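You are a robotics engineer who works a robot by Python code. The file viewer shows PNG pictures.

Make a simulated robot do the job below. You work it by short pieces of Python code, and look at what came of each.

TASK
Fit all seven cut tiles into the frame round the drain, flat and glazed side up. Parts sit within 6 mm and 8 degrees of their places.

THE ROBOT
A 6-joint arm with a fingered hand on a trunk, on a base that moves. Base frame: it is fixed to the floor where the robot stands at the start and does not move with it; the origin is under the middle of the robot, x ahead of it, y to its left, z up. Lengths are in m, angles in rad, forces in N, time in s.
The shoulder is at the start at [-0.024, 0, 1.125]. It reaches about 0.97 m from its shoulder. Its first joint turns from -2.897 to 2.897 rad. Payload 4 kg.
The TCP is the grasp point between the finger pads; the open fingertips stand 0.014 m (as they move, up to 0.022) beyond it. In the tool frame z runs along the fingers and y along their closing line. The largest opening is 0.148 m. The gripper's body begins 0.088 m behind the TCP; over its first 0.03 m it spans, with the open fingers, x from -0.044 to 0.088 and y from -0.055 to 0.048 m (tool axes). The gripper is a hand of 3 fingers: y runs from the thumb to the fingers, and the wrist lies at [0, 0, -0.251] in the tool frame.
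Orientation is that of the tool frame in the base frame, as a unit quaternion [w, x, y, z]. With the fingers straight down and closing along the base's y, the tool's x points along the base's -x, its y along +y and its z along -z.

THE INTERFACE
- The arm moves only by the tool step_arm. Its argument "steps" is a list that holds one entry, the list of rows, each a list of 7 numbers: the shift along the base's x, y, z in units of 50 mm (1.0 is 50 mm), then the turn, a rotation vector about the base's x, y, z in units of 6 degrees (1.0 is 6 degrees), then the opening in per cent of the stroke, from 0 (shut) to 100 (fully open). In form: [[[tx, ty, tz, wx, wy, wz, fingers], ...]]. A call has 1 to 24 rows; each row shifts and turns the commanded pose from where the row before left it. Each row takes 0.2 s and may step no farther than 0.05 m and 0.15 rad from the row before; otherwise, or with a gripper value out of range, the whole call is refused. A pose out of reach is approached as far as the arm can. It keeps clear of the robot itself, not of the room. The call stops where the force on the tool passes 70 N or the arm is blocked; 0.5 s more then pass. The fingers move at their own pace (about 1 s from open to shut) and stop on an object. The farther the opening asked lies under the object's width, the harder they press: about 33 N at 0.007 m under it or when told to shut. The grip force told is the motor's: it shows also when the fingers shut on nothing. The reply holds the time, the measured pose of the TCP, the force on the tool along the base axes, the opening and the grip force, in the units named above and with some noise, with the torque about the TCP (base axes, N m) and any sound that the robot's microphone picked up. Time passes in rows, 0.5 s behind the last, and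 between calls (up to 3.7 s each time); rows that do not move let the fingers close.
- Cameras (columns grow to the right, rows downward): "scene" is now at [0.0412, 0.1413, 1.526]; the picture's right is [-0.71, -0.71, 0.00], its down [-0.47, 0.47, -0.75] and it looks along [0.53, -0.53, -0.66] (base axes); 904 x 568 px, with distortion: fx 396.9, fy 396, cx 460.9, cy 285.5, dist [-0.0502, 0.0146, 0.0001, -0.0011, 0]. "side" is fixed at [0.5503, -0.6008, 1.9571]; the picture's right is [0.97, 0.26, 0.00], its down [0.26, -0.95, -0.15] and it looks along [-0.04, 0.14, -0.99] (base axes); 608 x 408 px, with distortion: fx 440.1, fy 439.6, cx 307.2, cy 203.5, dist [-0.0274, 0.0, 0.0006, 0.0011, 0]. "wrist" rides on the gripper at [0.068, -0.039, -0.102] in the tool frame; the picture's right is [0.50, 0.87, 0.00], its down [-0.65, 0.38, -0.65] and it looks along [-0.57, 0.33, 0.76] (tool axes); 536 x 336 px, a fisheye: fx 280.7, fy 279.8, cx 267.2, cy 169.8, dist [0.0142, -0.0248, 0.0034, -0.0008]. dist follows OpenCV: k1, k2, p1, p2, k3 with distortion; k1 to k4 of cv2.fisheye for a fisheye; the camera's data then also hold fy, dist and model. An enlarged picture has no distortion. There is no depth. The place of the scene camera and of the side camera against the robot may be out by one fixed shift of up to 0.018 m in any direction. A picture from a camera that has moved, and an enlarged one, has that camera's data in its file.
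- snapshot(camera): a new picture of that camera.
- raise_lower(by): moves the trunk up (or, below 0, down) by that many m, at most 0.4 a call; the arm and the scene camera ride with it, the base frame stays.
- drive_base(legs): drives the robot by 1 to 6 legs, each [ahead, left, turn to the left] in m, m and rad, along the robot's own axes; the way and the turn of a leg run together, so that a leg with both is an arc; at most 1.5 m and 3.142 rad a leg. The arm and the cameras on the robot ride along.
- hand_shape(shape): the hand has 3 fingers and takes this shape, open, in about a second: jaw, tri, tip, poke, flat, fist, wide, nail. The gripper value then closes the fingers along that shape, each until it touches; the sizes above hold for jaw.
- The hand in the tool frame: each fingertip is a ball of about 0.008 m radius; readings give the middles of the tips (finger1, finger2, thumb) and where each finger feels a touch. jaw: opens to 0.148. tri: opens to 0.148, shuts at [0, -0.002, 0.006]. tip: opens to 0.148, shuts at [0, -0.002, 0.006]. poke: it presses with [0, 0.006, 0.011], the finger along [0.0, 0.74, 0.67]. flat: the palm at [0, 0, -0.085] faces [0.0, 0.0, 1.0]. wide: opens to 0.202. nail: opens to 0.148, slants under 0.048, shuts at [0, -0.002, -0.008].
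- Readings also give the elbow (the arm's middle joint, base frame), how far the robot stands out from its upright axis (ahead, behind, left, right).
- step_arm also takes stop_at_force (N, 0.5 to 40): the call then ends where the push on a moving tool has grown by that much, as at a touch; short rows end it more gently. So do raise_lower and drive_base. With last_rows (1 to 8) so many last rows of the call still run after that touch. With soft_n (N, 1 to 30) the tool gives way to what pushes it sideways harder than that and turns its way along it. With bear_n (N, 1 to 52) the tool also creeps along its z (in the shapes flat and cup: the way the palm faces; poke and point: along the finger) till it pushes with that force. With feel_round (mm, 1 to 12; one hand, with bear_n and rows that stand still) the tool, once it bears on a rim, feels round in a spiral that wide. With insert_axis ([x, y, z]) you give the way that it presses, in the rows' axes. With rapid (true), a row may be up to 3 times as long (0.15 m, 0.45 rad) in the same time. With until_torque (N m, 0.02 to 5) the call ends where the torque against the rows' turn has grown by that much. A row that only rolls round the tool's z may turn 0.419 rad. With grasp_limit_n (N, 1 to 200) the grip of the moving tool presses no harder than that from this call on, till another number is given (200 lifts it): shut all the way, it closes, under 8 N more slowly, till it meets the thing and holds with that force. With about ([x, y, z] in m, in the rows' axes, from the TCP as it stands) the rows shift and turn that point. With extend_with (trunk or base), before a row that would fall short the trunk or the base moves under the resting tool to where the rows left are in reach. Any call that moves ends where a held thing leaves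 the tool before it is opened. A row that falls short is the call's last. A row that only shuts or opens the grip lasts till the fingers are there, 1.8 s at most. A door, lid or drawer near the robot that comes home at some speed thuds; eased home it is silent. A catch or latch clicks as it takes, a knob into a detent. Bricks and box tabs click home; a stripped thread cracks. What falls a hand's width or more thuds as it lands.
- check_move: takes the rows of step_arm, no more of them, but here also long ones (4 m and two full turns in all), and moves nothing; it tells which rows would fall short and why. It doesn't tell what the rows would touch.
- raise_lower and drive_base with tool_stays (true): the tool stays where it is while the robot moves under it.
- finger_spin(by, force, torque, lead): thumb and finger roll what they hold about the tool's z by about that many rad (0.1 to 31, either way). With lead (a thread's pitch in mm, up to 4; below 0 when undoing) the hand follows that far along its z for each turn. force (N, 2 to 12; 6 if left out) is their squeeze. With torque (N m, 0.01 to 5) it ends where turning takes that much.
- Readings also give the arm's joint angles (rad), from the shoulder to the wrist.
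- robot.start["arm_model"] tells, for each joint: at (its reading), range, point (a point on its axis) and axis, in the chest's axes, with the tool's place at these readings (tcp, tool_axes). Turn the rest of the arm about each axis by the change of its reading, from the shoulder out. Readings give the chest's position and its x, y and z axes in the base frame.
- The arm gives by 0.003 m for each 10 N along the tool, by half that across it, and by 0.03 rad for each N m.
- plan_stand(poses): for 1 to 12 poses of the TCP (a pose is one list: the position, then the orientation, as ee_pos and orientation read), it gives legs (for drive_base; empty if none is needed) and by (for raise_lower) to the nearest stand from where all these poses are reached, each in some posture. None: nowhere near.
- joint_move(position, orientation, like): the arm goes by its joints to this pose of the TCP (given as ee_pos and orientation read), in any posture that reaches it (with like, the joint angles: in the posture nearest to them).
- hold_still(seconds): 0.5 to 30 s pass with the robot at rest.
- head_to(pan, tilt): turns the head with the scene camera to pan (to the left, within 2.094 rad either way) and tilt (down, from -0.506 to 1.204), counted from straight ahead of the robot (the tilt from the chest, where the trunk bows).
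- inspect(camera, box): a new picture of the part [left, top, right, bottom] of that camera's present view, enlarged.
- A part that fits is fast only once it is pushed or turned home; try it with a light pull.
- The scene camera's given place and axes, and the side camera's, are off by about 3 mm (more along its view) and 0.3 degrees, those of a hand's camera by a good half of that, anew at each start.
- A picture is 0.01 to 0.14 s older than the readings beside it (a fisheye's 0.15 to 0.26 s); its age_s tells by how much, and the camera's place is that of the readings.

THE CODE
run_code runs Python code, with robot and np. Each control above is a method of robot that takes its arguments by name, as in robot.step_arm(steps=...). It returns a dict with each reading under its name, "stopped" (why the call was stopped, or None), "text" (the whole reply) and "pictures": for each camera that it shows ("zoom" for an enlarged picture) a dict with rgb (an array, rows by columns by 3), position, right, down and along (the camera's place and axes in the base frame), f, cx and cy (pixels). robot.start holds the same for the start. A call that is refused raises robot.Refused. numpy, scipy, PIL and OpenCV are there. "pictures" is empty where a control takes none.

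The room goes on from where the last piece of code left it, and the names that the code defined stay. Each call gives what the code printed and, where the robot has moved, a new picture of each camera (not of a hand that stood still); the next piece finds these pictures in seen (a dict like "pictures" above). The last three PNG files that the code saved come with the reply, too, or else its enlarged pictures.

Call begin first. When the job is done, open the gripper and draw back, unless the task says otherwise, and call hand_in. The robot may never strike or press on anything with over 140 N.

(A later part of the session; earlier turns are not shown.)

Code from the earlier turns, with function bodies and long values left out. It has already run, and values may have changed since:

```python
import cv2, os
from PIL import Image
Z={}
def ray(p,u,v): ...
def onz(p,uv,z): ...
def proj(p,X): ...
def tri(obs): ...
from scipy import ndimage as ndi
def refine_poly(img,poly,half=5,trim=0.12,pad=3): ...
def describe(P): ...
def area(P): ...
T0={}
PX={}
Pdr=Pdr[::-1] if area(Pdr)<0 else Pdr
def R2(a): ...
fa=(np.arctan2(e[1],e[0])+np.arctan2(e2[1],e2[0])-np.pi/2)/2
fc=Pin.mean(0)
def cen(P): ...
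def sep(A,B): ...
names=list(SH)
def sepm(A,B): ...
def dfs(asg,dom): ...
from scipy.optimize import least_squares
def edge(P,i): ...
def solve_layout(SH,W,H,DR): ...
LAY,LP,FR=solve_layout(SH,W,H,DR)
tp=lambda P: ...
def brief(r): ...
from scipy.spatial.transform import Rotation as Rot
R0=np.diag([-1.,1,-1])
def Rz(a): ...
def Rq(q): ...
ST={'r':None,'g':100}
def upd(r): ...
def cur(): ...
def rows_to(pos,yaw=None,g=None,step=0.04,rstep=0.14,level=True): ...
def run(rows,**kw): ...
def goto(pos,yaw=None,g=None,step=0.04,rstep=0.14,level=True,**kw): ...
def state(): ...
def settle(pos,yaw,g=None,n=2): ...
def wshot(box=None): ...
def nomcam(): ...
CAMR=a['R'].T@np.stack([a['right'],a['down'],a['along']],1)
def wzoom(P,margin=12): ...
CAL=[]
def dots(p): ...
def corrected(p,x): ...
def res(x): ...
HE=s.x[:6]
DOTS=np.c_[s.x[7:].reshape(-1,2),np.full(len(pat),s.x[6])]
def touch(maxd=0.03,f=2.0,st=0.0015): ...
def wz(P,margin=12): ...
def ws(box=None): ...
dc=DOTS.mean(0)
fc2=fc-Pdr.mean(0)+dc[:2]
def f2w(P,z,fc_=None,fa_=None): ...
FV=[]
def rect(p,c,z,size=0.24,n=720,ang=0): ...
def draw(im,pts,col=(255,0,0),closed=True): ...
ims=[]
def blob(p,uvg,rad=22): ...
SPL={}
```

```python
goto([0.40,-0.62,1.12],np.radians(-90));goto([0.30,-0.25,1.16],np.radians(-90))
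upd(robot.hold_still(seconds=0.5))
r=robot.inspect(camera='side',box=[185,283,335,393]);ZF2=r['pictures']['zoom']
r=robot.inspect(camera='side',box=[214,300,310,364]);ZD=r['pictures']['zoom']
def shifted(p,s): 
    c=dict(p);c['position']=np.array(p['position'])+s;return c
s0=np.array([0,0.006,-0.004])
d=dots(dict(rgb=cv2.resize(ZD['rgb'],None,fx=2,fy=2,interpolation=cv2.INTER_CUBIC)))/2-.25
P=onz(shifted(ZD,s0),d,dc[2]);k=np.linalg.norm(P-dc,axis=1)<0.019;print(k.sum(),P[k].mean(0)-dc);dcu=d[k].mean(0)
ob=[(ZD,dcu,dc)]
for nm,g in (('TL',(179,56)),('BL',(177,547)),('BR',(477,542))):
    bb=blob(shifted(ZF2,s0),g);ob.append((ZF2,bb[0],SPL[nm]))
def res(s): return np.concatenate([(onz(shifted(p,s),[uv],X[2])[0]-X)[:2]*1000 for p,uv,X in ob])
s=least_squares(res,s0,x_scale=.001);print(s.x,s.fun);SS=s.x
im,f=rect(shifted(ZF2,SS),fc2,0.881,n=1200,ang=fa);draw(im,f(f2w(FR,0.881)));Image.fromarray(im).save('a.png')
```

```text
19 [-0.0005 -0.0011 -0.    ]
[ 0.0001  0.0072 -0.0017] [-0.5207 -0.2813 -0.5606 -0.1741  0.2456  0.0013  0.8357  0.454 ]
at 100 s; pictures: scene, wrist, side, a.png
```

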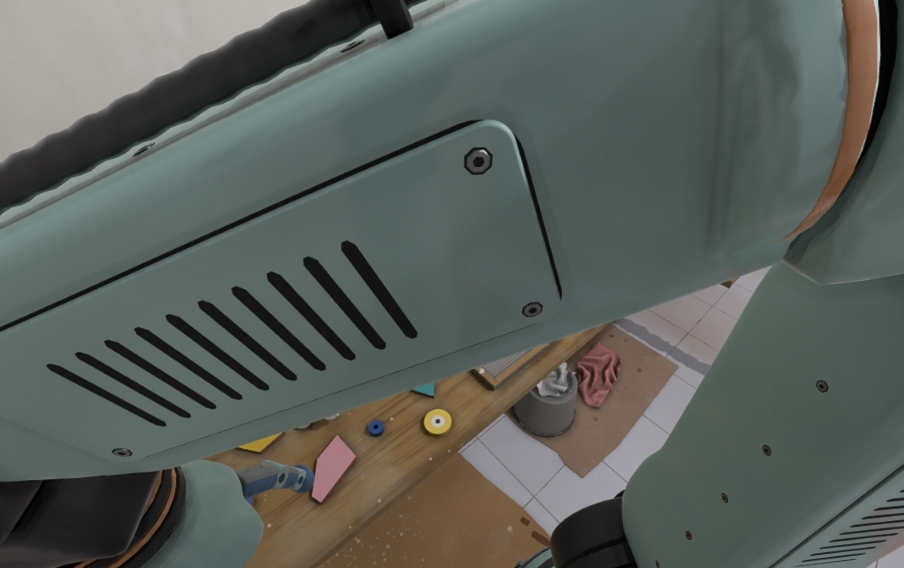

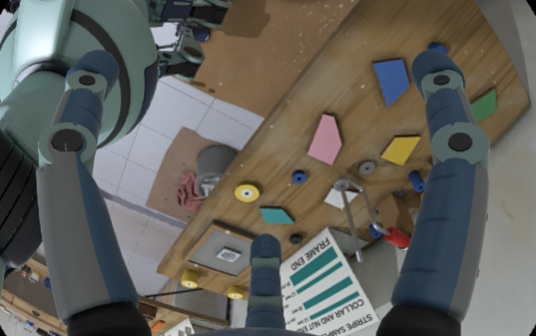

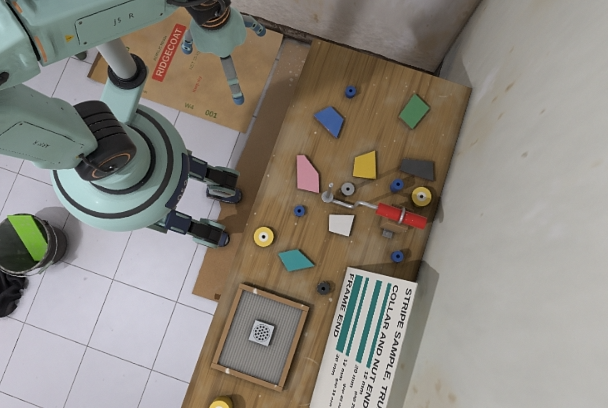

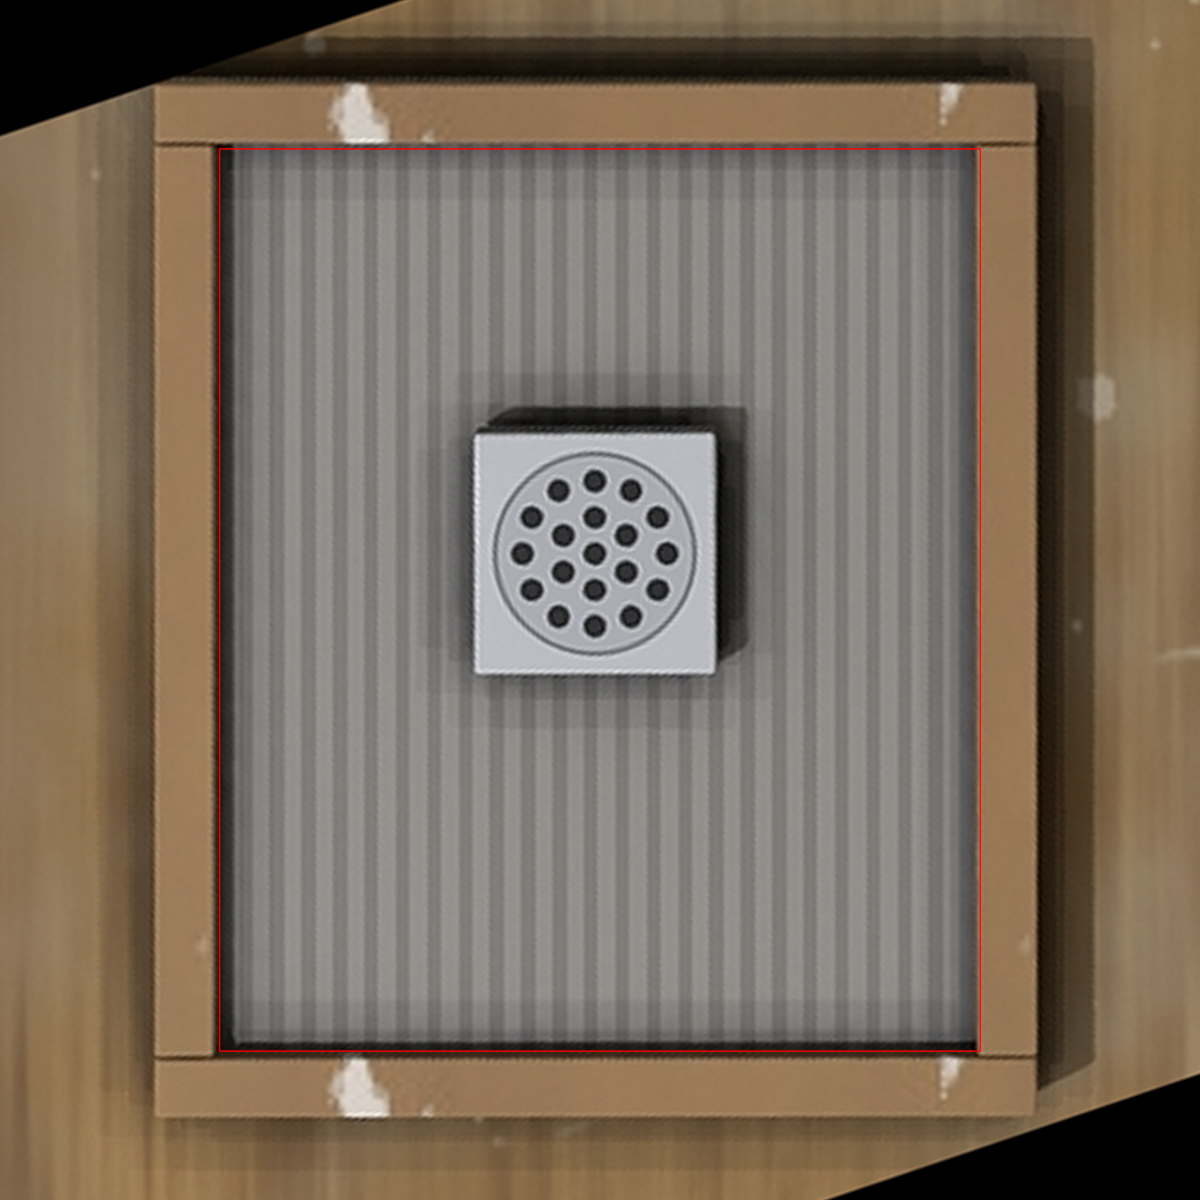

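```python
W,H=152.4,182.3;DR=np.array([[-24,-24],[24,-24],[24,24],[-24,24.]])+[0,9.7]
fc2=dc[:2]-R2(fa)@np.array([0,0.0097])
ZT=0.874
for k in names:
    P=onz(shifted(Z[k],SS),PX[k],ZT)[:,:2]
    T0[k]=P if area(P)>0 else P[::-1]
SH={k:(P-cen(P))*1000 for k,P in T0.items()}
LAY,LP,FR=solve_layout(SH,W,H,DR)
def normals(S):
    E=np.roll(S,-1,0)-S;L=np.linalg.norm(E,axis=1);T=E/L[:,None];return np.stack([T[:,1],-T[:,0]],1),T,L
import itertools
RB=8.0
def grips(S):
    N,T,L=normals(S);out=[]
    for tr in itertools.combinations(range(len(S)),3):
        best=None
        for th in np.radians(np.arange(0,360,1.)):
            U=np.array([[np.cos(th+j*2*np.pi/3),np.sin(th+j*2*np.pi/3)] for j in range(3)])
            cs=(U*N[list(tr)]).sum(1)
            if cs.min()<0.6: continue
            A=np.c_[N[list(tr)],cs];b=np.array([N[i]@S[i]+RB for i in tr])
            cx,cy,rr=np.linalg.solve(A,b);B=np.array([cx,cy])+rr*U
            mg=min(min((B[j]-S[i])@T[i],L[i]-(B[j]-S[i])@T[i]) for j,i in enumerate(tr))
            dev=np.degrees(np.arccos(cs.clip(-1,1)))
            sc=dev.max()+max(0,10-mg)*3
            if best is None or sc<best[0]: best=(sc,tr,th,np.array([cx,cy]),rr,mg,dev,B)
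        if best: out.append(best)
    return sorted(out,key=lambda x:x[0])
GR={}
for k in names:
    GR[k]=grips(SH[k]);print(k,cen(T0[k]),LAY[k][:2],'turn %.1f'%((np.degrees(LAY[k][2]+fa)+180)%360-180))
    for g in GR[k][:4]: print('   sc %.0f'%g[0],g[1],'th %.0f'%np.degrees(g[2]),g[3].round(1),'r %.1f margin %.1f'%(g[4],g[5]),g[6].round(0))
```

```text
gaps [2.0297 2.328  2.1928] rms 0.17834749397593927 0.5271806546391113
blue [ 0.5094 -0.2149] [-52.421    6.7878] turn -62.0
   sc 30 (0, 1, 3) th 328 [ 5.9 -1.3] r 36.7 margin 15.4 [27. 30. 30.]
   sc 33 (1, 2, 3) th 31 [-4.4  4.2] r 36.7 margin 10.2 [27. 17. 33.]
   sc 38 (0, 2, 3) th 0 [1.7 8.4] r 37.7 margin 2.0 [ 5. 14.  2.]
   sc 396 (0, 1, 2) th 303 [-26.7 -59.6] r 99.0 margin -104.5 [52.  5. 49.]
green [ 0.7104 -0.1356] [  6.7398 -53.5619] turn -151.0
   sc 28 (1, 2, 3) th 308 [2.5 6.1] r 37.8 margin 20.6 [27. 10. 28.]
   sc 33 (0, 1, 3) th 248 [-2.4 -6.5] r 38.9 margin 18.4 [12. 33. 32.]
   sc 126 (0, 1, 2) th 217 [-13.7  13.4] r 51.4 margin -19.0 [19.  2. 39.]
   sc 128 (0, 2, 3) th 273 [ 14.7 -13.6] r 51.9 margin -20.6 [37. 25.  7.]
pink [ 0.4886 -0.3696] [22.3685 64.9383] turn -110.0
   sc 37 (0, 2, 4) th 295 [  6.1 -10.4] r 37.6 margin 5.4 [23.  3. 22.]
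   sc 43 (1, 2, 4) th 334 [ 7.9 -2.4] r 40.8 margin 13.8 [43. 42. 17.]
   sc 54 (2, 3, 4) th 2 [-12.3  21. ] r 37.5 margin 8.4 [50. 15. 45.]
   sc 71 (1, 3, 4) th 353 [-5.6 19.3] r 40.1 margin -1.4 [24.  6. 36.]
yellow [ 0.6247 -0.3082] [-45.6972 -59.2477] turn -11.4
   sc 37 (0, 1, 2) th 252 [-4.3 -4. ] r 38.5 margin 6.4 [26.  4.  7.]
   sc 40 (0, 1, 3) th 296 [2.6 0.5] r 40.0 margin 10.1 [18. 40. 12.]
   sc 45 (1, 2, 3) th 339 [-0.3 -1. ] r 42.1 margin 7.4 [37. 26. 31.]
   sc 165 (0, 2, 3) th 321 [19.4  7.5] r 58.2 margin -30.5 [43. 44. 13.]
dark [ 0.7546 -0.2789] [ 54.54   -45.6246] turn 89.7
   sc 24 (0, 1, 2) th 243 [13.1  1.4] r 32.6 margin 24.0 [24. 12. 24.]
   sc 36 (0, 2, 3) th 303 [-19.   -0.2] r 32.6 margin 14.8 [36. 36.  6.]
   sc 120 (0, 1, 3) th 278 [-4.9 19.7] r 48.0 margin -22.5 [11. 23. 19.]
   sc 255 (1, 2, 3) th 330 [  6.  -40.9] r 71.3 margin -59.9 [45.  9. 33.]
white [ 0.6018 -0.4665] [-45.0895  66.5889] turn -17.1
   sc 23 (0, 1, 2) th 246 [ 0.3 -0.9] r 34.1 margin 10.6 [23.  7. 22.]
   sc 59 (1, 2, 3) th 331 [ 0.7 -6.4] r 38.0 margin -0.1 [28. 13. 17.]
   sc 62 (0, 2, 3) th 301 [1.7 1.6] r 40.1 margin 3.4 [32. 43. 13.]
   sc 118 (0, 1, 3) th 282 [-0.2 13.4] r 46.9 margin -15.2 [13. 43. 32.]
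teal [ 0.516  -0.5822] [51.536  23.2126] turn 59.9
   sc 54 (0, 1, 3) th 320 [-4.1 -0.2] r 35.2 margin 0.1 [23. 18. 25.]
   sc 54 (0, 1, 2) th 269 [-1.8  1.3] r 37.0 margin 2.9 [28. 33. 32.]
   sc 82 (0, 2, 3) th 327 [-0.8  1. ] r 37.0 margin -7.4 [30. 30. 18.]
   sc 123 (1, 2, 3) th 24 [ 2.6 -4.8] r 43.6 margin -17.7 [38. 27. 39.]
at 100 s; pictures: none, as the robot has not moved
```

```python
def gopen(r_mm): return float(np.clip(2*(r_mm-8)/148*100,0,100))
k='yellow';g=GR[k][0];gc=cen(T0[k])+g[3]/1000;psi=np.radians(-138)
goto([0.5,-0.27,1.14],psi,g=gopen(g[4]+9))
goto([*gc,1.12],psi);goto([*gc,0.93],psi);upd(robot.hold_still(seconds=0.5));state()
p=wz(np.c_[T0[k],np.full(len(T0[k]),ZT)],20)
im=cv2.resize(p['rgb'],None,fx=2,fy=2,interpolation=cv2.INTER_CUBIC);draw(im,proj(p,np.c_[T0[k],np.full(len(T0[k]),ZT)])*2+.5);Image.fromarray(im).save('a.png')
```

```text
t 104.9 pos [ 0.6203 -0.3104  0.9304] yaw -137.9 tilt [ 0.26 -0.02] F [-0.3, 0.0, -0.9] w 0.0781 gf 0.1 j [-0.288, 0.585, 0.0, 1.592, -0.054, 0.836, 1.161] base [0.112, -0.4666, 0.003]
at 105 s; pictures: scene, wrist, side, a.png
```

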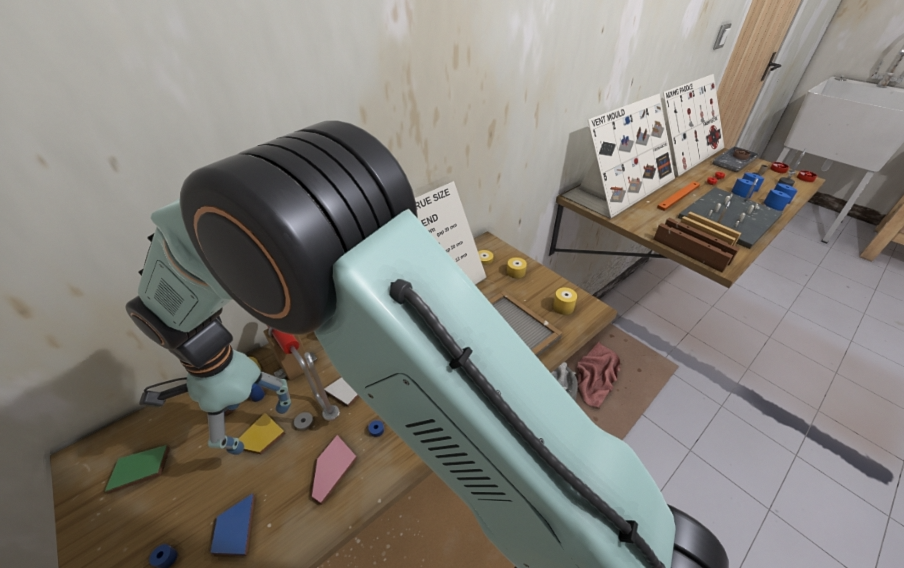

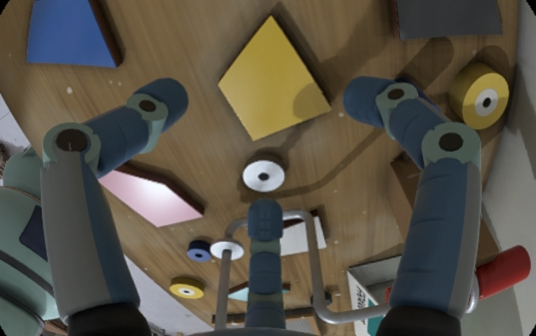

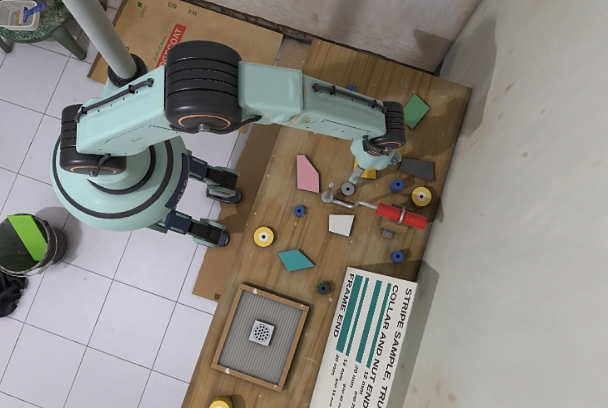

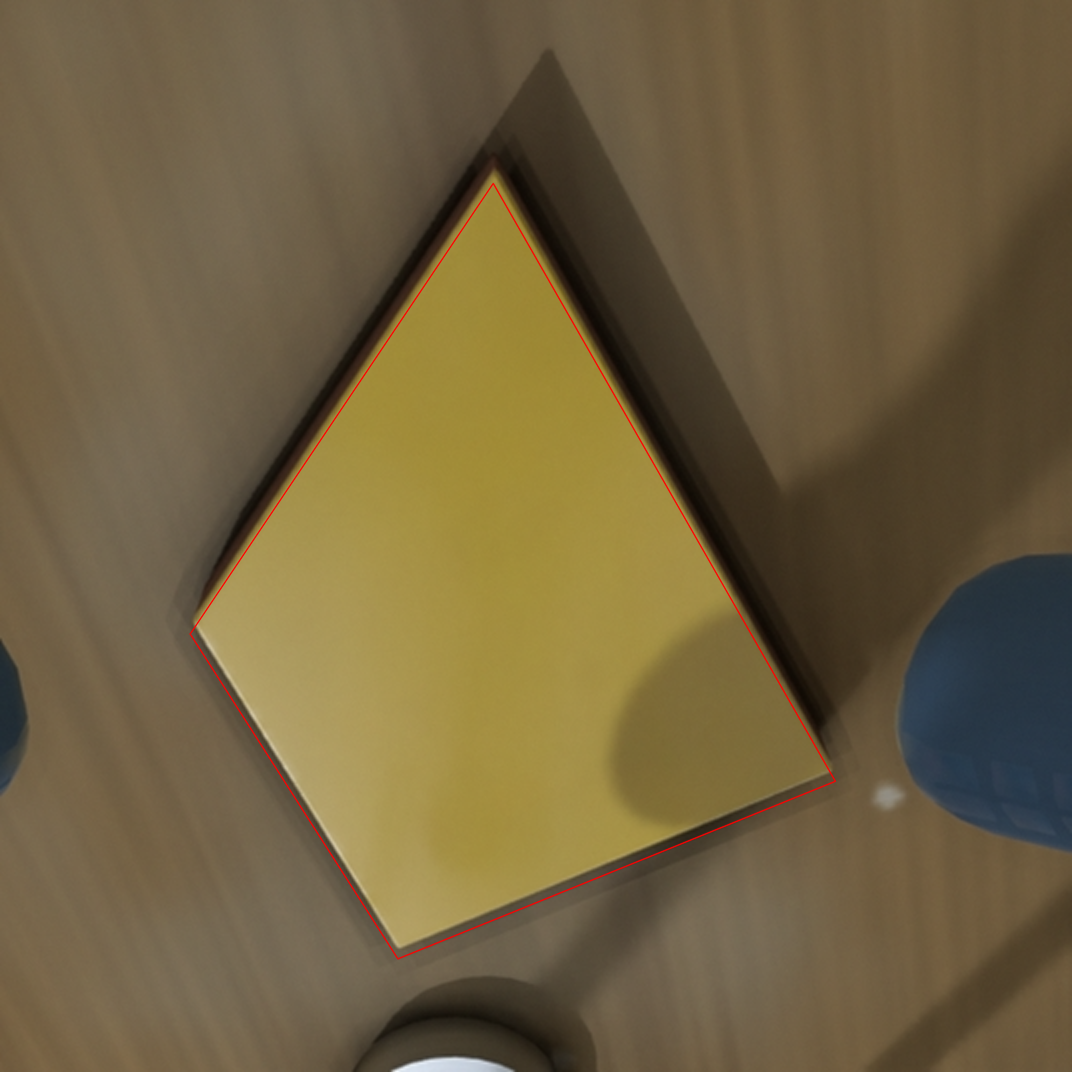

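```python
def tpoly(k,x):
    # x: cx,cy,cz,yaw,tx,ty
    S=np.c_[SH[k]/1000,np.zeros(len(SH[k]))]
    return S@(Rot.from_rotvec([x[4],x[5],0]).as_matrix()@Rz(x[3])).T+np.array(x[:3])
def sample(img,P):
    return np.stack([ndi.map_coordinates(img[...,c],[P[...,1],P[...,0]],order=1,mode='nearest') for c in range(3)],-1)
def edgepts(p,k,x,rng_mm,occ=None,nper=24):
    img=p['rgb'].astype(float);V=tpoly(k,x);uv=proj(p,V);c=uv.mean(0);out=[]
    pxmm=p['f']/((V.mean(0)-p['position'])@p['along'])/1000
    rng=max(rng_mm*pxmm,3);Hh,Ww=img.shape[:2]
    for i in range(len(V)):
        a_,b_=V[i],V[(i+1)%len(V)]
        ss=np.linspace(0.08,0.92,nper);Q=proj(p,a_+ss[:,None]*(b_-a_))
        t=(Q[-1]-Q[0]);t/=np.linalg.norm(t);n=np.array([t[1],-t[0]]);n*=np.sign(n@(Q[nper//2]-c))
        oo=np.arange(-rng-3,rng+3.01,.5)
        for q in Q:
            if occ is not None and any(np.linalg.norm(q-o)<rr for o,rr in occ): continue
            P=q+oo[:,None]*n
            if P.min()<1 or P[:,0].max()>Ww-2 or P[:,1].max()>Hh-2: continue
            v=(sample(img,P)+sample(img,P+t*1.5)+sample(img,P-t*1.5))/3
            gr=np.linalg.norm(np.gradient(ndi.gaussian_filter1d(v,1.5,axis=0),axis=0),axis=1);gr[:4]=0;gr[-4:]=0
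            if gr.max()<1.5: continue
            idx=[j for j in range(1,len(gr)-1) if gr[j]>=0.5*gr.max() and gr[j]>=gr[j-1] and gr[j]>=gr[j+1]]
            j=idx[0]
            # merge with a stronger peak just outside (bevel highlight)
            for j2 in idx[1:]:
                if (oo[j2]-oo[j])<0.6*pxmm and gr[j2]>gr[j]: j=j2
            dj=0.5*(gr[j-1]-gr[j+1])/(gr[j-1]-2*gr[j]+gr[j+1]-1e-9)
            out.append((i,q+(oo[j]+0.5*dj)*n))
    return out,pxmm
def fit_tile(ps,k,x0,sig=(0.01,0.01,0.003,0.2,1e-4,1e-4),rngs=(4,2,1),occs=None,verbose=True):
    if isinstance(ps,dict): ps=[ps];occs=[occs]
    if occs is None: occs=[None]*len(ps)
    x0=np.array(x0,float);x=x0.copy();sig=np.array(sig)
    for rg in rngs:
        E=[]
        for p,occ in zip(ps,occs):
            e,_=edgepts(p,k,x,rg,occ);uv=np.array([q for i,q in e]);E.append((p,np.array([i for i,q in e]),ray(p,uv[:,0],uv[:,1]),uv))
        def dist(x):
            V=tpoly(k,x);r=[]
            for p,ii,d,uv in E:
                A=V-p['position'];Nn=np.cross(A,np.roll(A,-1,0));Nn/=np.linalg.norm(Nn,axis=1,keepdims=True)
                r.append((Nn[ii]*d).sum(1)*np.linalg.norm(A.mean(0))*1000)
            return np.concatenate(r)
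        def res(x):
            d=dist(x);sc=rg*0.15
            return np.r_[np.sign(d)*sc*np.sqrt(np.log1p((d/sc)**2))/0.4,(x-x0)/sig]
        x=least_squares(res,x,x_scale=[.001]*3+[.02]*3).x
    d=dist(x);ii=np.concatenate([e[1] for e in E])
    if verbose: print(k,'xyz',x[:3],'yaw %.2f'%np.degrees(x[3]),'tilt',np.degrees(x[4:]).round(1),'inl',[(int(((abs(d)<0.3)&(ii==i)).sum()),round(float(np.median(d[ii==i])),2) if (ii==i).any() else None) for i in range(len(SH[k]))])
    return x,E
def show(p,k,x,E=None,fn='a.png',extra=(),sc=2):
    im=cv2.resize(p['rgb'],None,fx=sc,fy=sc,interpolation=cv2.INTER_CUBIC);o=(sc-1)/2
    draw(im,proj(p,tpoly(k,x))*sc+o)
    for P,col in extra: draw(im,proj(p,P)*sc+o,col)
    if E:
        for q in E[0][3]: cv2.circle(im,tuple(int(round(v)) for v in q*sc+o),2,(0,255,0),-1)
    if fn: Image.fromarray(im).save(fn)
    return im
x,E=fit_tile(p,k,[*cen(T0[k]),ZT,0,0,0]);print(x[:2]-cen(T0[k]))
x2,E=fit_tile(p,k,x,sig=(0.01,0.01,0.003,0.2,.1,.1),rngs=(1,))
x3,E=fit_tile(p,k,[*cen(T0[k]),ZT,0,0,0],sig=(0.01,0.01,1e-5,0.2,1e-4,1e-4))
show(p,k,x,E)
print(p['position']-p['tcp']-p['R']@(np.array([0.0677,-0.0391,-0.1019])+HE[:3]))
```

```text
yellow xyz [ 0.625  -0.3075  0.8729] yaw 0.05 tilt [-0. -0.] inl [(24, 0.01), (23, -0.03), (24, 0.01), (24, -0.03)]
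[0.0003 0.0007]
yellow xyz [ 0.6249 -0.3076  0.8726] yaw 0.04 tilt [-0.4  0. ] inl [(24, -0.01), (23, -0.01), (24, -0.01), (24, 0.01)]
yellow xyz [ 0.6253 -0.3069  0.874 ] yaw -0.22 tilt [ 0. -0.] inl [(24, -0.15), (8, -0.47), (24, -0.09), (24, -0.03)]
[-0.0001 -0.0002 -0.0002]
at 105 s; pictures: a.png
```

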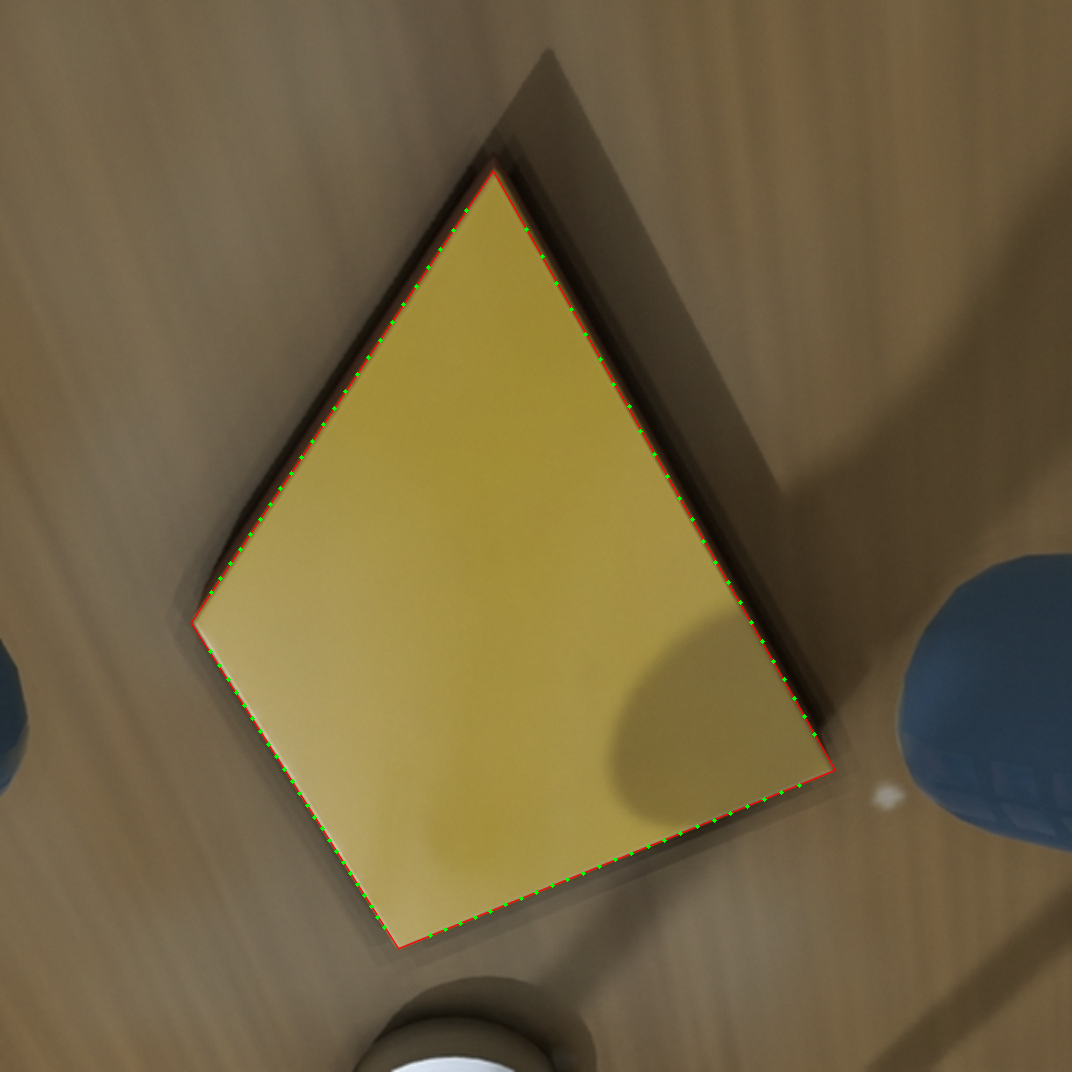

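```python
CO=np.array([0.0677,-0.0391,-0.1019])+HE[:3]
def camoff(p): return p['position']-p['R']@CO-p['tcp']
def tl(r): return [l for l in r['text'].split('\n') if 'touch' in l or 'mean' in l or 'sound' in l or 'heard' in l]
XT=x
gc=x[:2]+R2(x[3])@g[3]/1000-camoff(p)[:2]
goto([*gc,0.888],psi);settle(np.array([*gc,0.888]),psi);state()
r=touch(0.018,f=2.0,st=0.001);print(r['stopped'],r['ee_pos'],r['ft_force'],r['fingertips'])
r=upd(robot.hold_still(seconds=0.5));print(r['ee_pos'],r['ft_force'],tl(r));state()
p=wz(tpoly(k,XT),30);x,E=fit_tile(p,k,XT,rngs=(2,1));show(p,k,x,E);print(camoff(p))
```

```text
t 106.7 pos [ 0.6218 -0.3132  0.8889] yaw -138.2 tilt [-0.47 -0.06] F [0.0, 0.6, 0.1] w 0.0781 gf 0.0 j [-0.279, 0.66, 0.0, 1.59, -0.052, 0.771, 1.161] base [0.112, -0.4666, 0.003]
stopped in row 16: the force on the tool changed by as much as was asked; the commanded pose now lies on the row's line, as far along as the tool got [0.6209, -0.3115, 0.8763] [0.9, -0.6, 1.2] [[0.0413, 0.0241, 0.0055], [-0.0409, 0.0233, 0.0062], [-0.0001, -0.0474, 0.006]]
[0.621, -0.3115, 0.8763] [-0.1, -0.6, 0.4] ['mean force: [-0.48, 0.09, 0.75]', 'touch: [[0.0434, 0.0226, 0.0151], -, -]']
t 110.9 pos [ 0.621  -0.3115  0.8763] yaw -138.2 tilt [-0.43 -0.16] F [-0.1, -0.6, 0.4] w 0.0784 gf 0.0 j [-0.279, 0.684, 0.0, 1.59, -0.054, 0.747, 1.162] base [0.112, -0.4666, 0.003]
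yellow xyz [ 0.6257 -0.3086  0.8732] yaw 0.32 tilt [-0. -0.] inl [(24, 0.01), (24, -0.02), (24, 0.04), (24, -0.03)]
[ 0.0007 -0.0026 -0.0001]
at 111 s; pictures: scene, wrist, side, a.png
```

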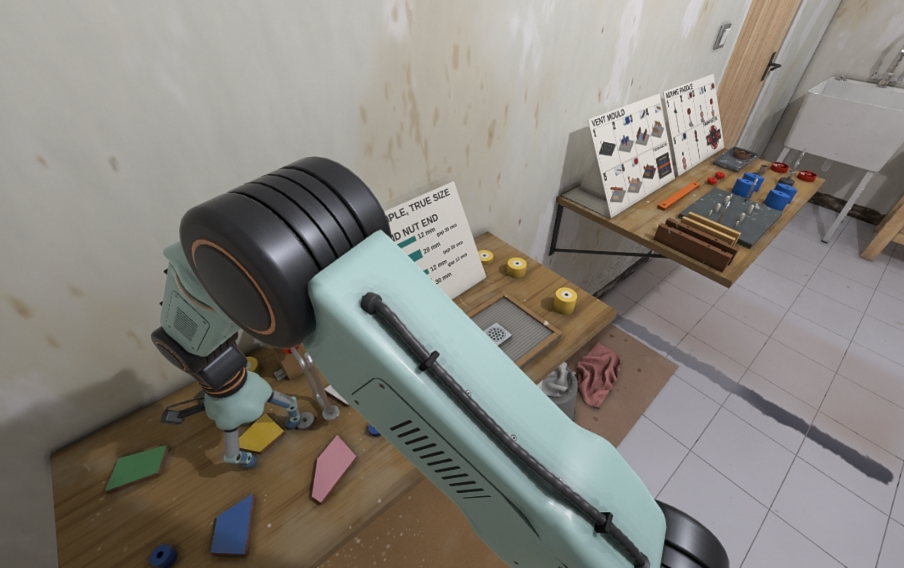

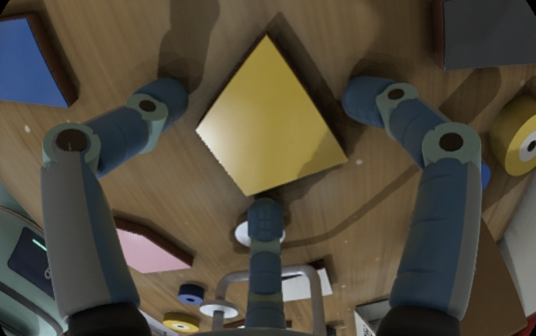

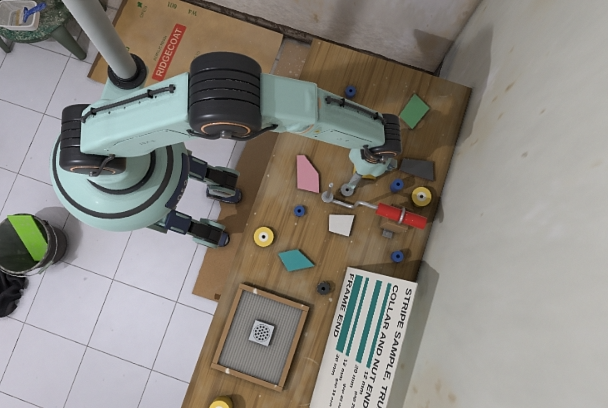

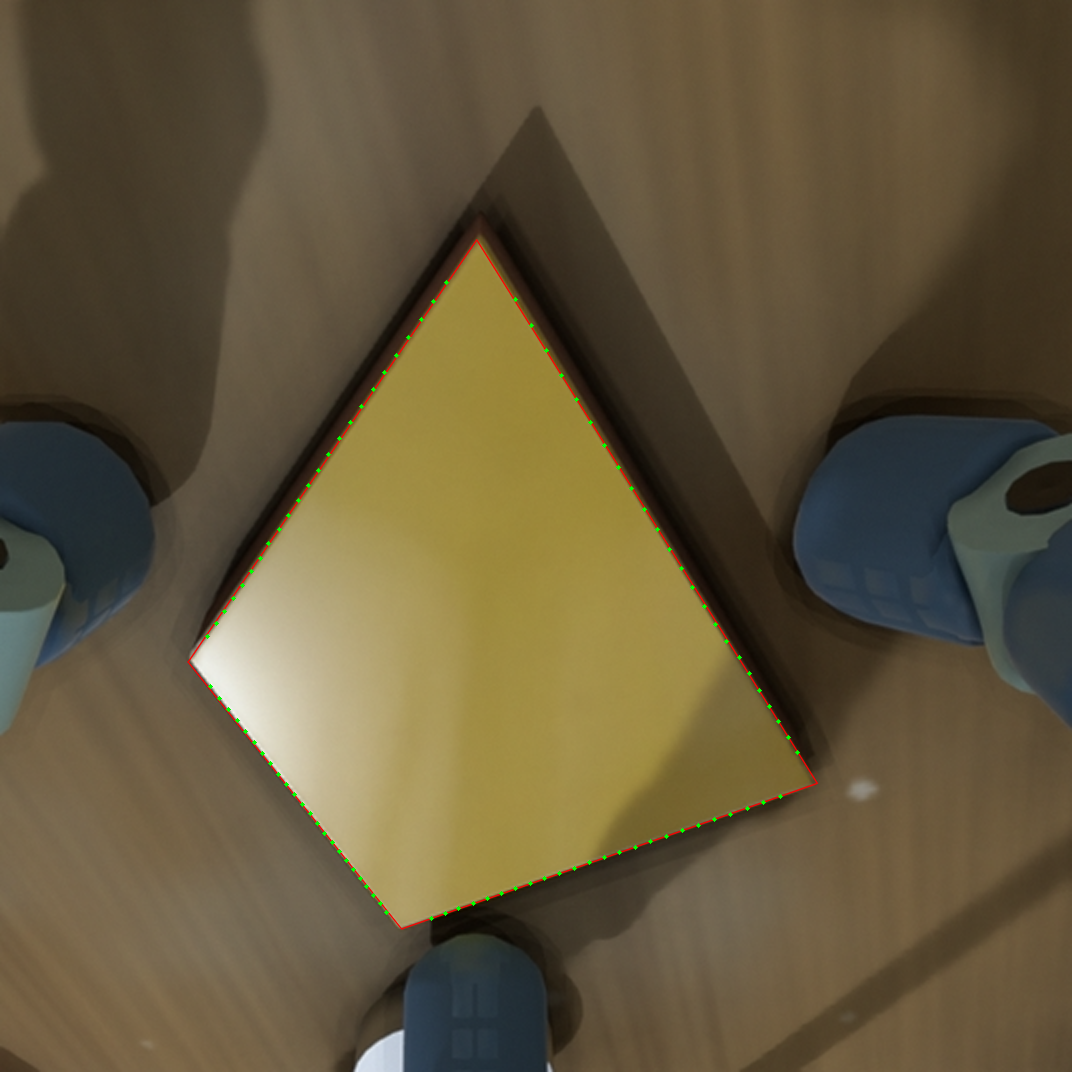

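```python
def nudge(d=(0,0,0),dyaw=0,g=None,n=1,**kw):
    if g is None: g=ST['g']
    return run([[*map(float,np.array(d)/n/0.05),0,0,float(dyaw/n/np.radians(6)),float(g)]]*n,**kw)
def occl(p,rad=0.014):
    o=[];t=p['position']-p['R']@CO
    for tip in ST['r']['fingertips']:
        X=t+p['R']@np.array(tip);uv=proj(p,[X])[0];o.append((uv,rad*p['f']/((X-p['position'])@p['along'])))
    return o
nudge((0,0,0.003));state()
r=nudge(g=0,grasp_limit_n=7);r=nudge(n=2);print(r['text'])
p=wz(tpoly(k,XT),30);x,E=fit_tile(p,k,x,sig=(0.01,0.01,0.003,0.2,.05,.05),occs=occl(p,0.012));i1=show(p,k,x,E,None,sc=1)
r=nudge((0,0,0.02),n=4);r=nudge(n=2);state();print(r['fingertips'],tl(r))
x[2]+=0.02
p=wz(tpoly(k,x),30);x,E=fit_tile(p,k,x,sig=(0.01,0.01,0.003,0.2,.05,.05),occs=occl(p,0.012));i2=show(p,k,x,E,None,sc=1)
Image.fromarray(np.hstack([i1,i2])).save('a.png')
```

```text
t 111.3 pos [ 0.6212 -0.3116  0.8797] yaw -138.2 tilt [-0.43 -0.16] F [0.3, -0.1, -0.1] w 0.0784 gf 0.1 j [-0.279, 0.677, 0.0, 1.59, -0.052, 0.752, 1.161] base [0.112, -0.4666, 0.003]
t: 113.4
ee_pos: [0.6213, -0.3116, 0.8796]
orientation: [-0.001, 0.934, 0.357, -0.004]
ft_force: [-0.5, 0.4, 1.7]
mean force: [0.29, 0.02, 1.19]
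moment: [0.01, 0.04, 0.04]
gripper_width: 0.0556
gripper_force: 4.6
shape: jaw
fingertips: [[0.0301, 0.0182, 0.0056], [-0.0295, 0.0182, 0.0056], [0.0, -0.0356, 0.0067]]
touch: [[0.0253, 0.0154, 0.0093], [-0.0279, 0.0137, 0.0096], [-0.0008, -0.0312, 0.009]]
joint angles: [-0.279, 0.679, 0.0, 1.588, -0.052, 0.754, 1.161]
elbow: [0.3745, -0.3916, 1.3564]
joints allow a turn about the tool's z of: [1.745, -4.189]
trunk travel left (down, up): [-0.275, 0.042]
robot x, y, heading: [0.112, -0.4666, 0.003]
stands out: [0.584, 0.278, 0.36, 0.26]
chest position: [0.0554, -0.4659, 1.1282]
chest axes: [[0.9912, 0.003, -0.1322], [-0.003, 1.0, 0.0], [0.1322, 0.0004, 0.9912]]
head pan, tilt: [-0.784, 0.726]
yellow xyz [ 0.6248 -0.3093  0.8723] yaw -0.16 tilt [-0.6  0. ] inl [(15, -0.01), (14, -0.01), (16, -0.0), (22, 0.01)]
!! stopped in row 4: the held thing left the tool; the commanded pose is now the measured one []
t 115.5 pos [ 0.6206 -0.3118  0.8875] yaw -138.2 tilt [-0.47 -0.06] F [-0.1, -0.1, -0.7] w 0.0035 gf 0.1 j [-0.279, 0.663, 0.0, 1.59, -0.052, 0.768, 1.161] base [0.112, -0.4666, 0.003]
[[0.0076, 0.005, 0.0056], [-0.0088, 0.0044, 0.0056], [-0.0001, -0.0109, 0.006]] ['mean force: [0.13, -0.14, -0.15]']
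yellow xyz [ 0.6271 -0.3126  0.8856] yaw 0.81 tilt [ 0.  -5.3] inl [(4, 0.26), (7, -0.21), (3, -0.35), (3, -0.51)]
at 115 s; pictures: scene, wrist, side, a.png
```

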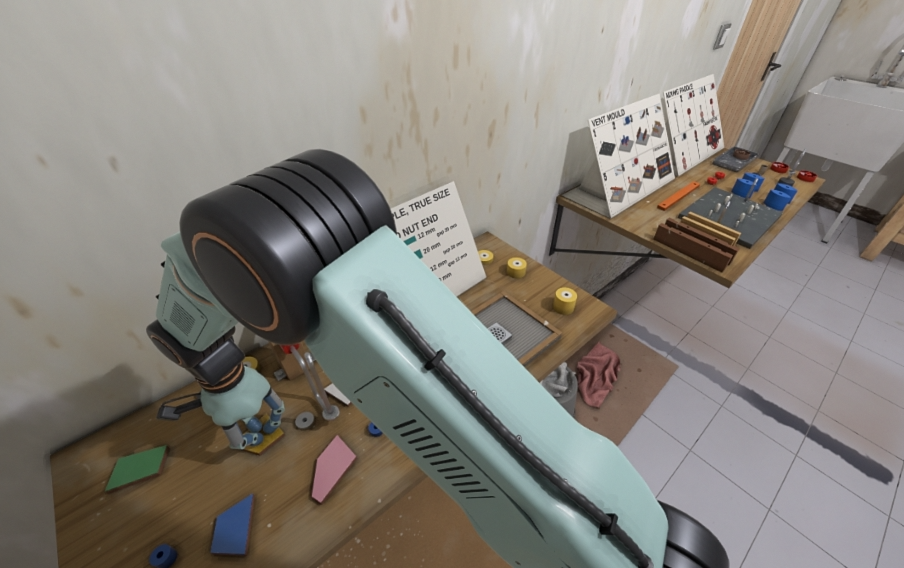

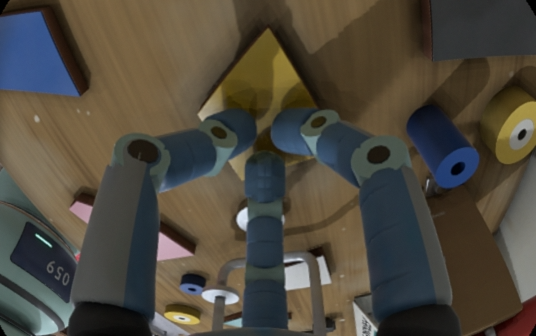

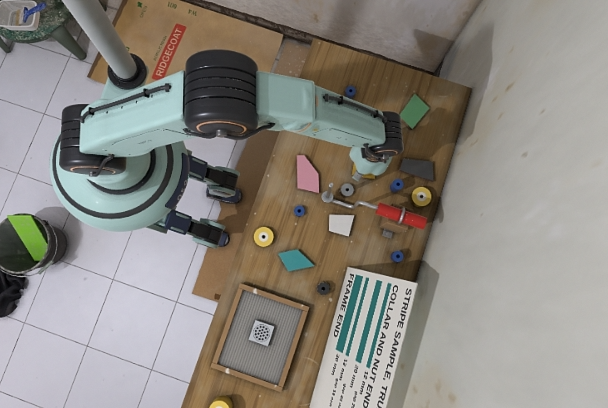

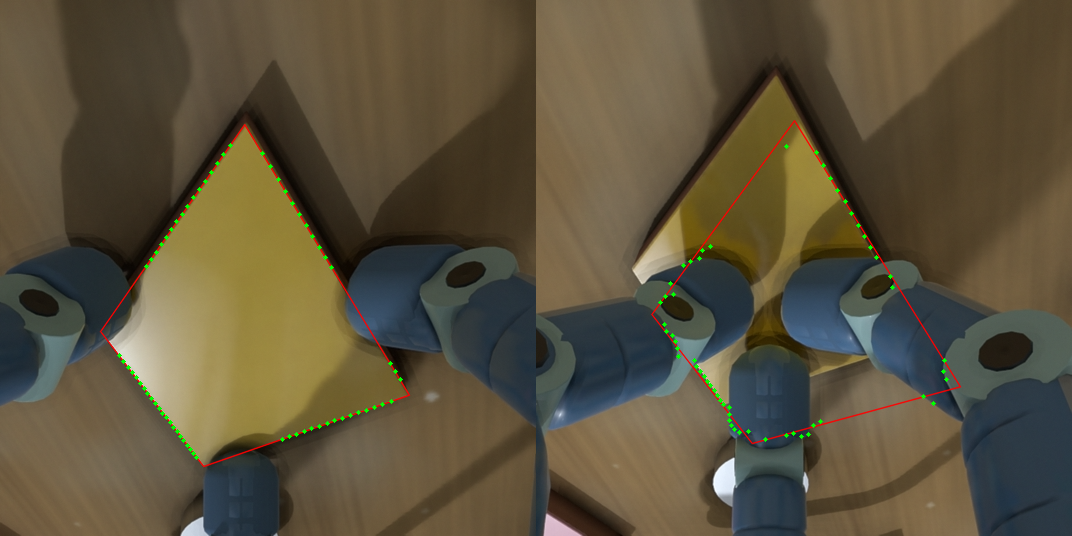

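```python
nudge((0,0,0.015),n=2)
goto([*gc,0.905],psi,g=gopen(g[4]+8));nudge(n=2)
p=wz(tpoly(k,XT),30);XT,E=fit_tile(p,k,XT,occs=occl(p,0.012));print(camoff(p))
gc=XT[:2]+R2(XT[3])@g[3]/1000-camoff(p)[:2]
goto([*gc,0.883],psi+XT[3]);settle(np.array([*gc,0.883]),psi+XT[3]);state()
r=touch(0.012,f=2.0,st=0.001);print(r['ee_pos'],r['ft_force'],tl(r))
r=nudge(g=0,grasp_limit_n=7);r=nudge(n=2);state();print(r['fingertips'],tl(r))
p=wz(tpoly(k,XT),30);x,E=fit_tile(p,k,XT,sig=(0.01,0.01,0.003,0.2,.05,.05),occs=occl(p,0.012));i1=show(p,k,x,E,None,sc=1)
r=nudge((0,0,0.008),n=4);r=nudge(n=2);state();print(r['fingertips'],tl(r))
x[2]+=0.008
p=wz(tpoly(k,x),30);x,E=fit_tile(p,k,x,sig=(0.01,0.01,0.003,0.2,.05,.05),occs=occl(p,0.012));i2=show(p,k,x,E,None,sc=1)
Image.fromarray(np.hstack([i1,i2])).save('a.png')
```

```text
yellow xyz [ 0.6237 -0.306   0.8726] yaw -2.41 tilt [-0. -0.] inl [(24, 0.03), (24, -0.02), (24, 0.02), (24, -0.03)]
[-0.0012  0.0001  0.0003]
t 119.4 pos [ 0.6198 -0.3113  0.8867] yaw -140.7 tilt [0.18 0.18] F [0.1, -0.3, -0.3] w 0.0771 gf 0.0 j [-0.279, 0.658, 0.0, 1.606, -0.047, 0.747, 1.201] base [0.112, -0.4666, 0.003]
[0.6195, -0.3107, 0.8752] [-0.3, -0.3, -0.1] ['touch: [-, [-0.0478, 0.0282, 0.007], -]']
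t 124.4 pos [ 0.6195 -0.3108  0.875 ] yaw -140.7 tilt [0.03 0.25] F [-0.6, 0.9, -0.8] w 0.0546 gf 7.5 j [-0.279, 0.677, 0.0, 1.604, -0.049, 0.73, 1.203] base [0.112, -0.4666, 0.003]
[[0.0298, 0.019, 0.006], [-0.032, 0.0191, 0.0062], [0.0, -0.0348, 0.0065]] ['mean force: [0.01, 0.03, 0.05]', 'touch: [[0.0247, 0.016, 0.0064], [-0.0296, 0.0139, 0.0054], [-0.0009, -0.0282, 0.0069]]']
yellow xyz [ 0.6232 -0.3092  0.8727] yaw -3.02 tilt [-0.9  0. ] inl [(15, -0.01), (14, 0.01), (16, 0.01), (23, 0.02)]
t 126.3 pos [ 0.6192 -0.3104  0.8824] yaw -140.7 tilt [0.03 0.25] F [-0.5, -1.0, -1.0] w 0.0546 gf 7.1 j [-0.281, 0.663, 0.0, 1.606, -0.047, 0.744, 1.203] base [0.112, -0.4666, 0.003]
[[0.0298, 0.019, 0.006], [-0.0329, 0.0196, 0.0064], [0.0, -0.0348, 0.0065]] ['mean force: [-0.1, -0.01, -0.66]', 'touch: [[0.0252, 0.016, 0.0059], [-0.03, 0.0143, 0.0055], [-0.0006, -0.0287, 0.0061]]']
yellow xyz [ 0.6246 -0.308   0.8805] yaw -3.52 tilt [-0.7 -0.1] inl [(15, -0.03), (15, 0.02), (16, 0.0), (23, 0.02)]
at 126 s; pictures: scene, wrist, side, a.png
```

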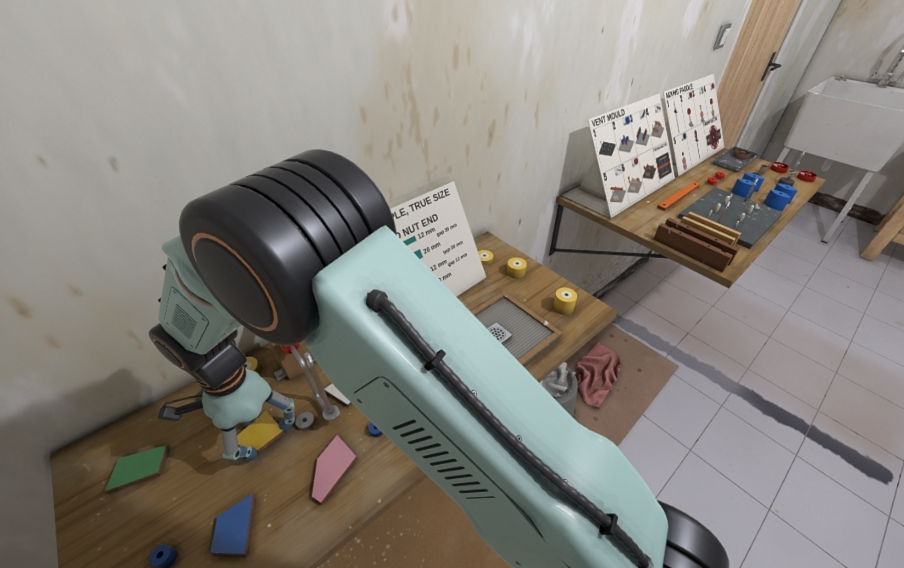

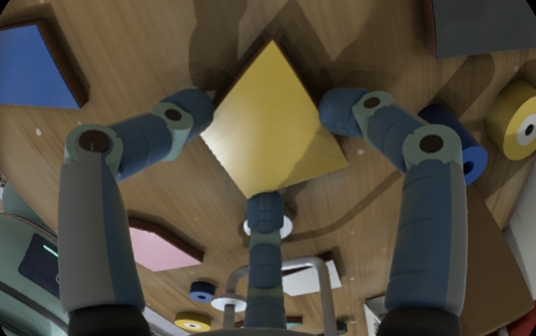

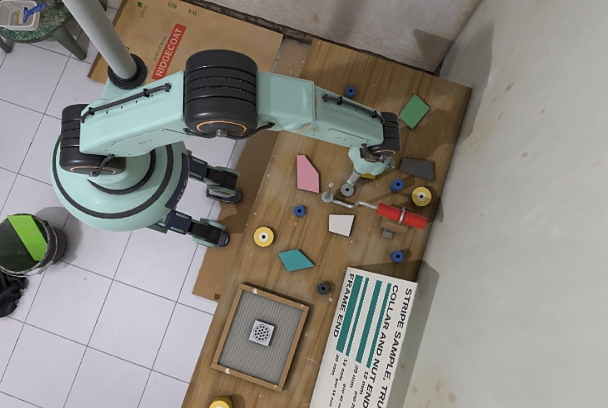

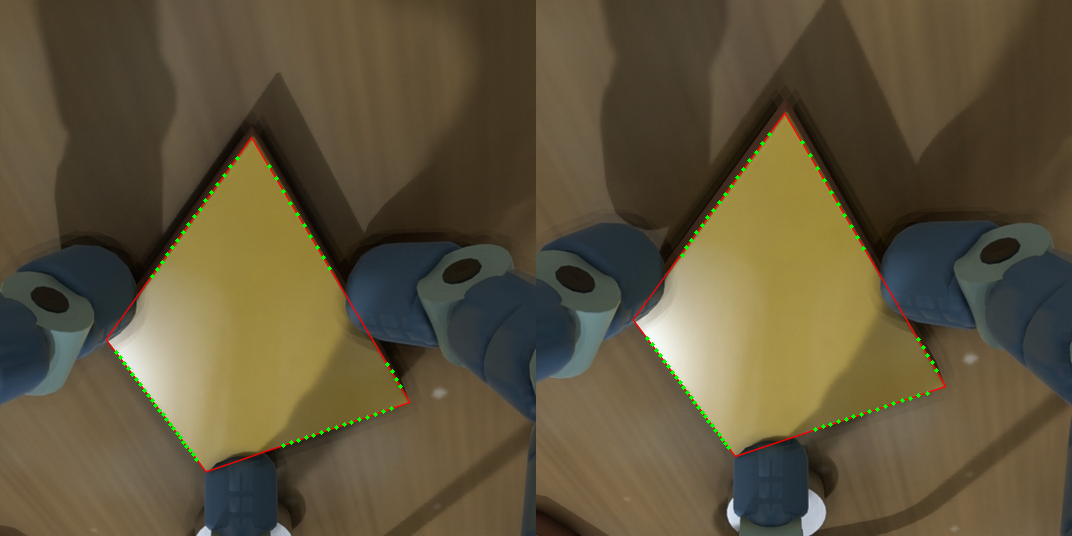

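```python
ZD_=0.8828;ZR=0.8808
def inhand(p,x):
    t=p['position']-p['R']@CO;M=Rot.from_rotvec([x[4],x[5],0]).as_matrix()@Rz(x[3])
    return p['R'].T@(np.array(x[:3])-t),p['R'].T@M
def held_x(p,IH):
    t=p['position']-p['R']@CO;c=t+p['R']@IH[0];M=p['R']@IH[1]
    yw=np.arctan2(M[1,0]-M[0,1],M[0,0]+M[1,1]);rv=Rot.from_matrix(M@Rz(-yw)).as_rotvec()
    return np.array([*c,yw,rv[0],rv[1]])
def wrap(a): return (a+np.pi)%(2*np.pi)-np.pi
def tcp_for(k,IH,off=(0,0),yaw_near=None):
    c=f2w(LAY[k][:2]+np.array(off),0)[0,:2];a_=LAY[k][2]+fa
    M=R0@IH[1];y0=np.arctan2(M[1,0]-M[0,1],M[0,0]+M[1,1]);yw=a_-y0
    if yaw_near is None: yaw_near=np.radians(-132)
    yw=yaw_near+wrap(yw-yaw_near)
    return c-(Rz(yw)@R0@IH[0])[:2],yw
IH=inhand(p,x);print(IH[0])
xy,yw=tcp_for(k,IH);print(xy,np.degrees(yw))
p0,y0,_=cur()
goto([*p0[:2],0.93],step=0.015);goto([*p0[:2],1.11],step=0.03)
if not ST['bad']: goto([0.45,-0.6,1.11],yw,step=0.03)
if not ST['bad']: goto([*xy,1.0],yw,step=0.03)
if not ST['bad']: goto([*xy,0.912],yw,step=0.02)
r=nudge(n=2);state();print(r['fingertips'],tl(r))
p=ws([130,0,406,276]);x,E=fit_tile(p,k,held_x(p,IH),sig=(0.003,0.003,0.002,0.1,.03,.03),rngs=(3,1.5,1),occs=occl(p,0.012))
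print(inhand(p,x)[0]-IH[0],camoff(p))
show(p,k,x,E,extra=[(f2w(FR,ZR),(0,255,255)),(f2w(DR,ZD_),(0,255,255))]);
```

```text
[0.0055 0.0006 0.0031]
[ 0.431  -0.8357] -148.62699082448415
t 136.4 pos [ 0.4304 -0.8348  0.9111] yaw -148.9 tilt [ 0.06 -0.22] F [0.3, 0.5, -0.9] w 0.0559 gf 6.7 j [0.831, 0.553, 0.0, 1.805, 0.15, 0.698, 0.089] base [0.112, -0.4666, 0.003]
[[0.0312, 0.0166, 0.0058], [-0.0324, 0.018, 0.0052], [0.0, -0.0348, 0.0065]] ['mean force: [-0.02, -0.05, -0.98]', 'touch: [[0.0261, 0.0138, 0.0057], [-0.0299, 0.0143, 0.0048], [-0.0011, -0.0302, 0.0058]]']
yellow xyz [ 0.4363 -0.8325  0.9064] yaw -11.66 tilt [-1.3  0.5] inl [(15, -0.0), (14, 0.0), (15, 0.01), (23, -0.0)]
[ 0.0006 -0.001  -0.0007] [ 0.0008 -0.0011 -0.0023]
at 136 s; pictures: scene, wrist, side, a.png
```

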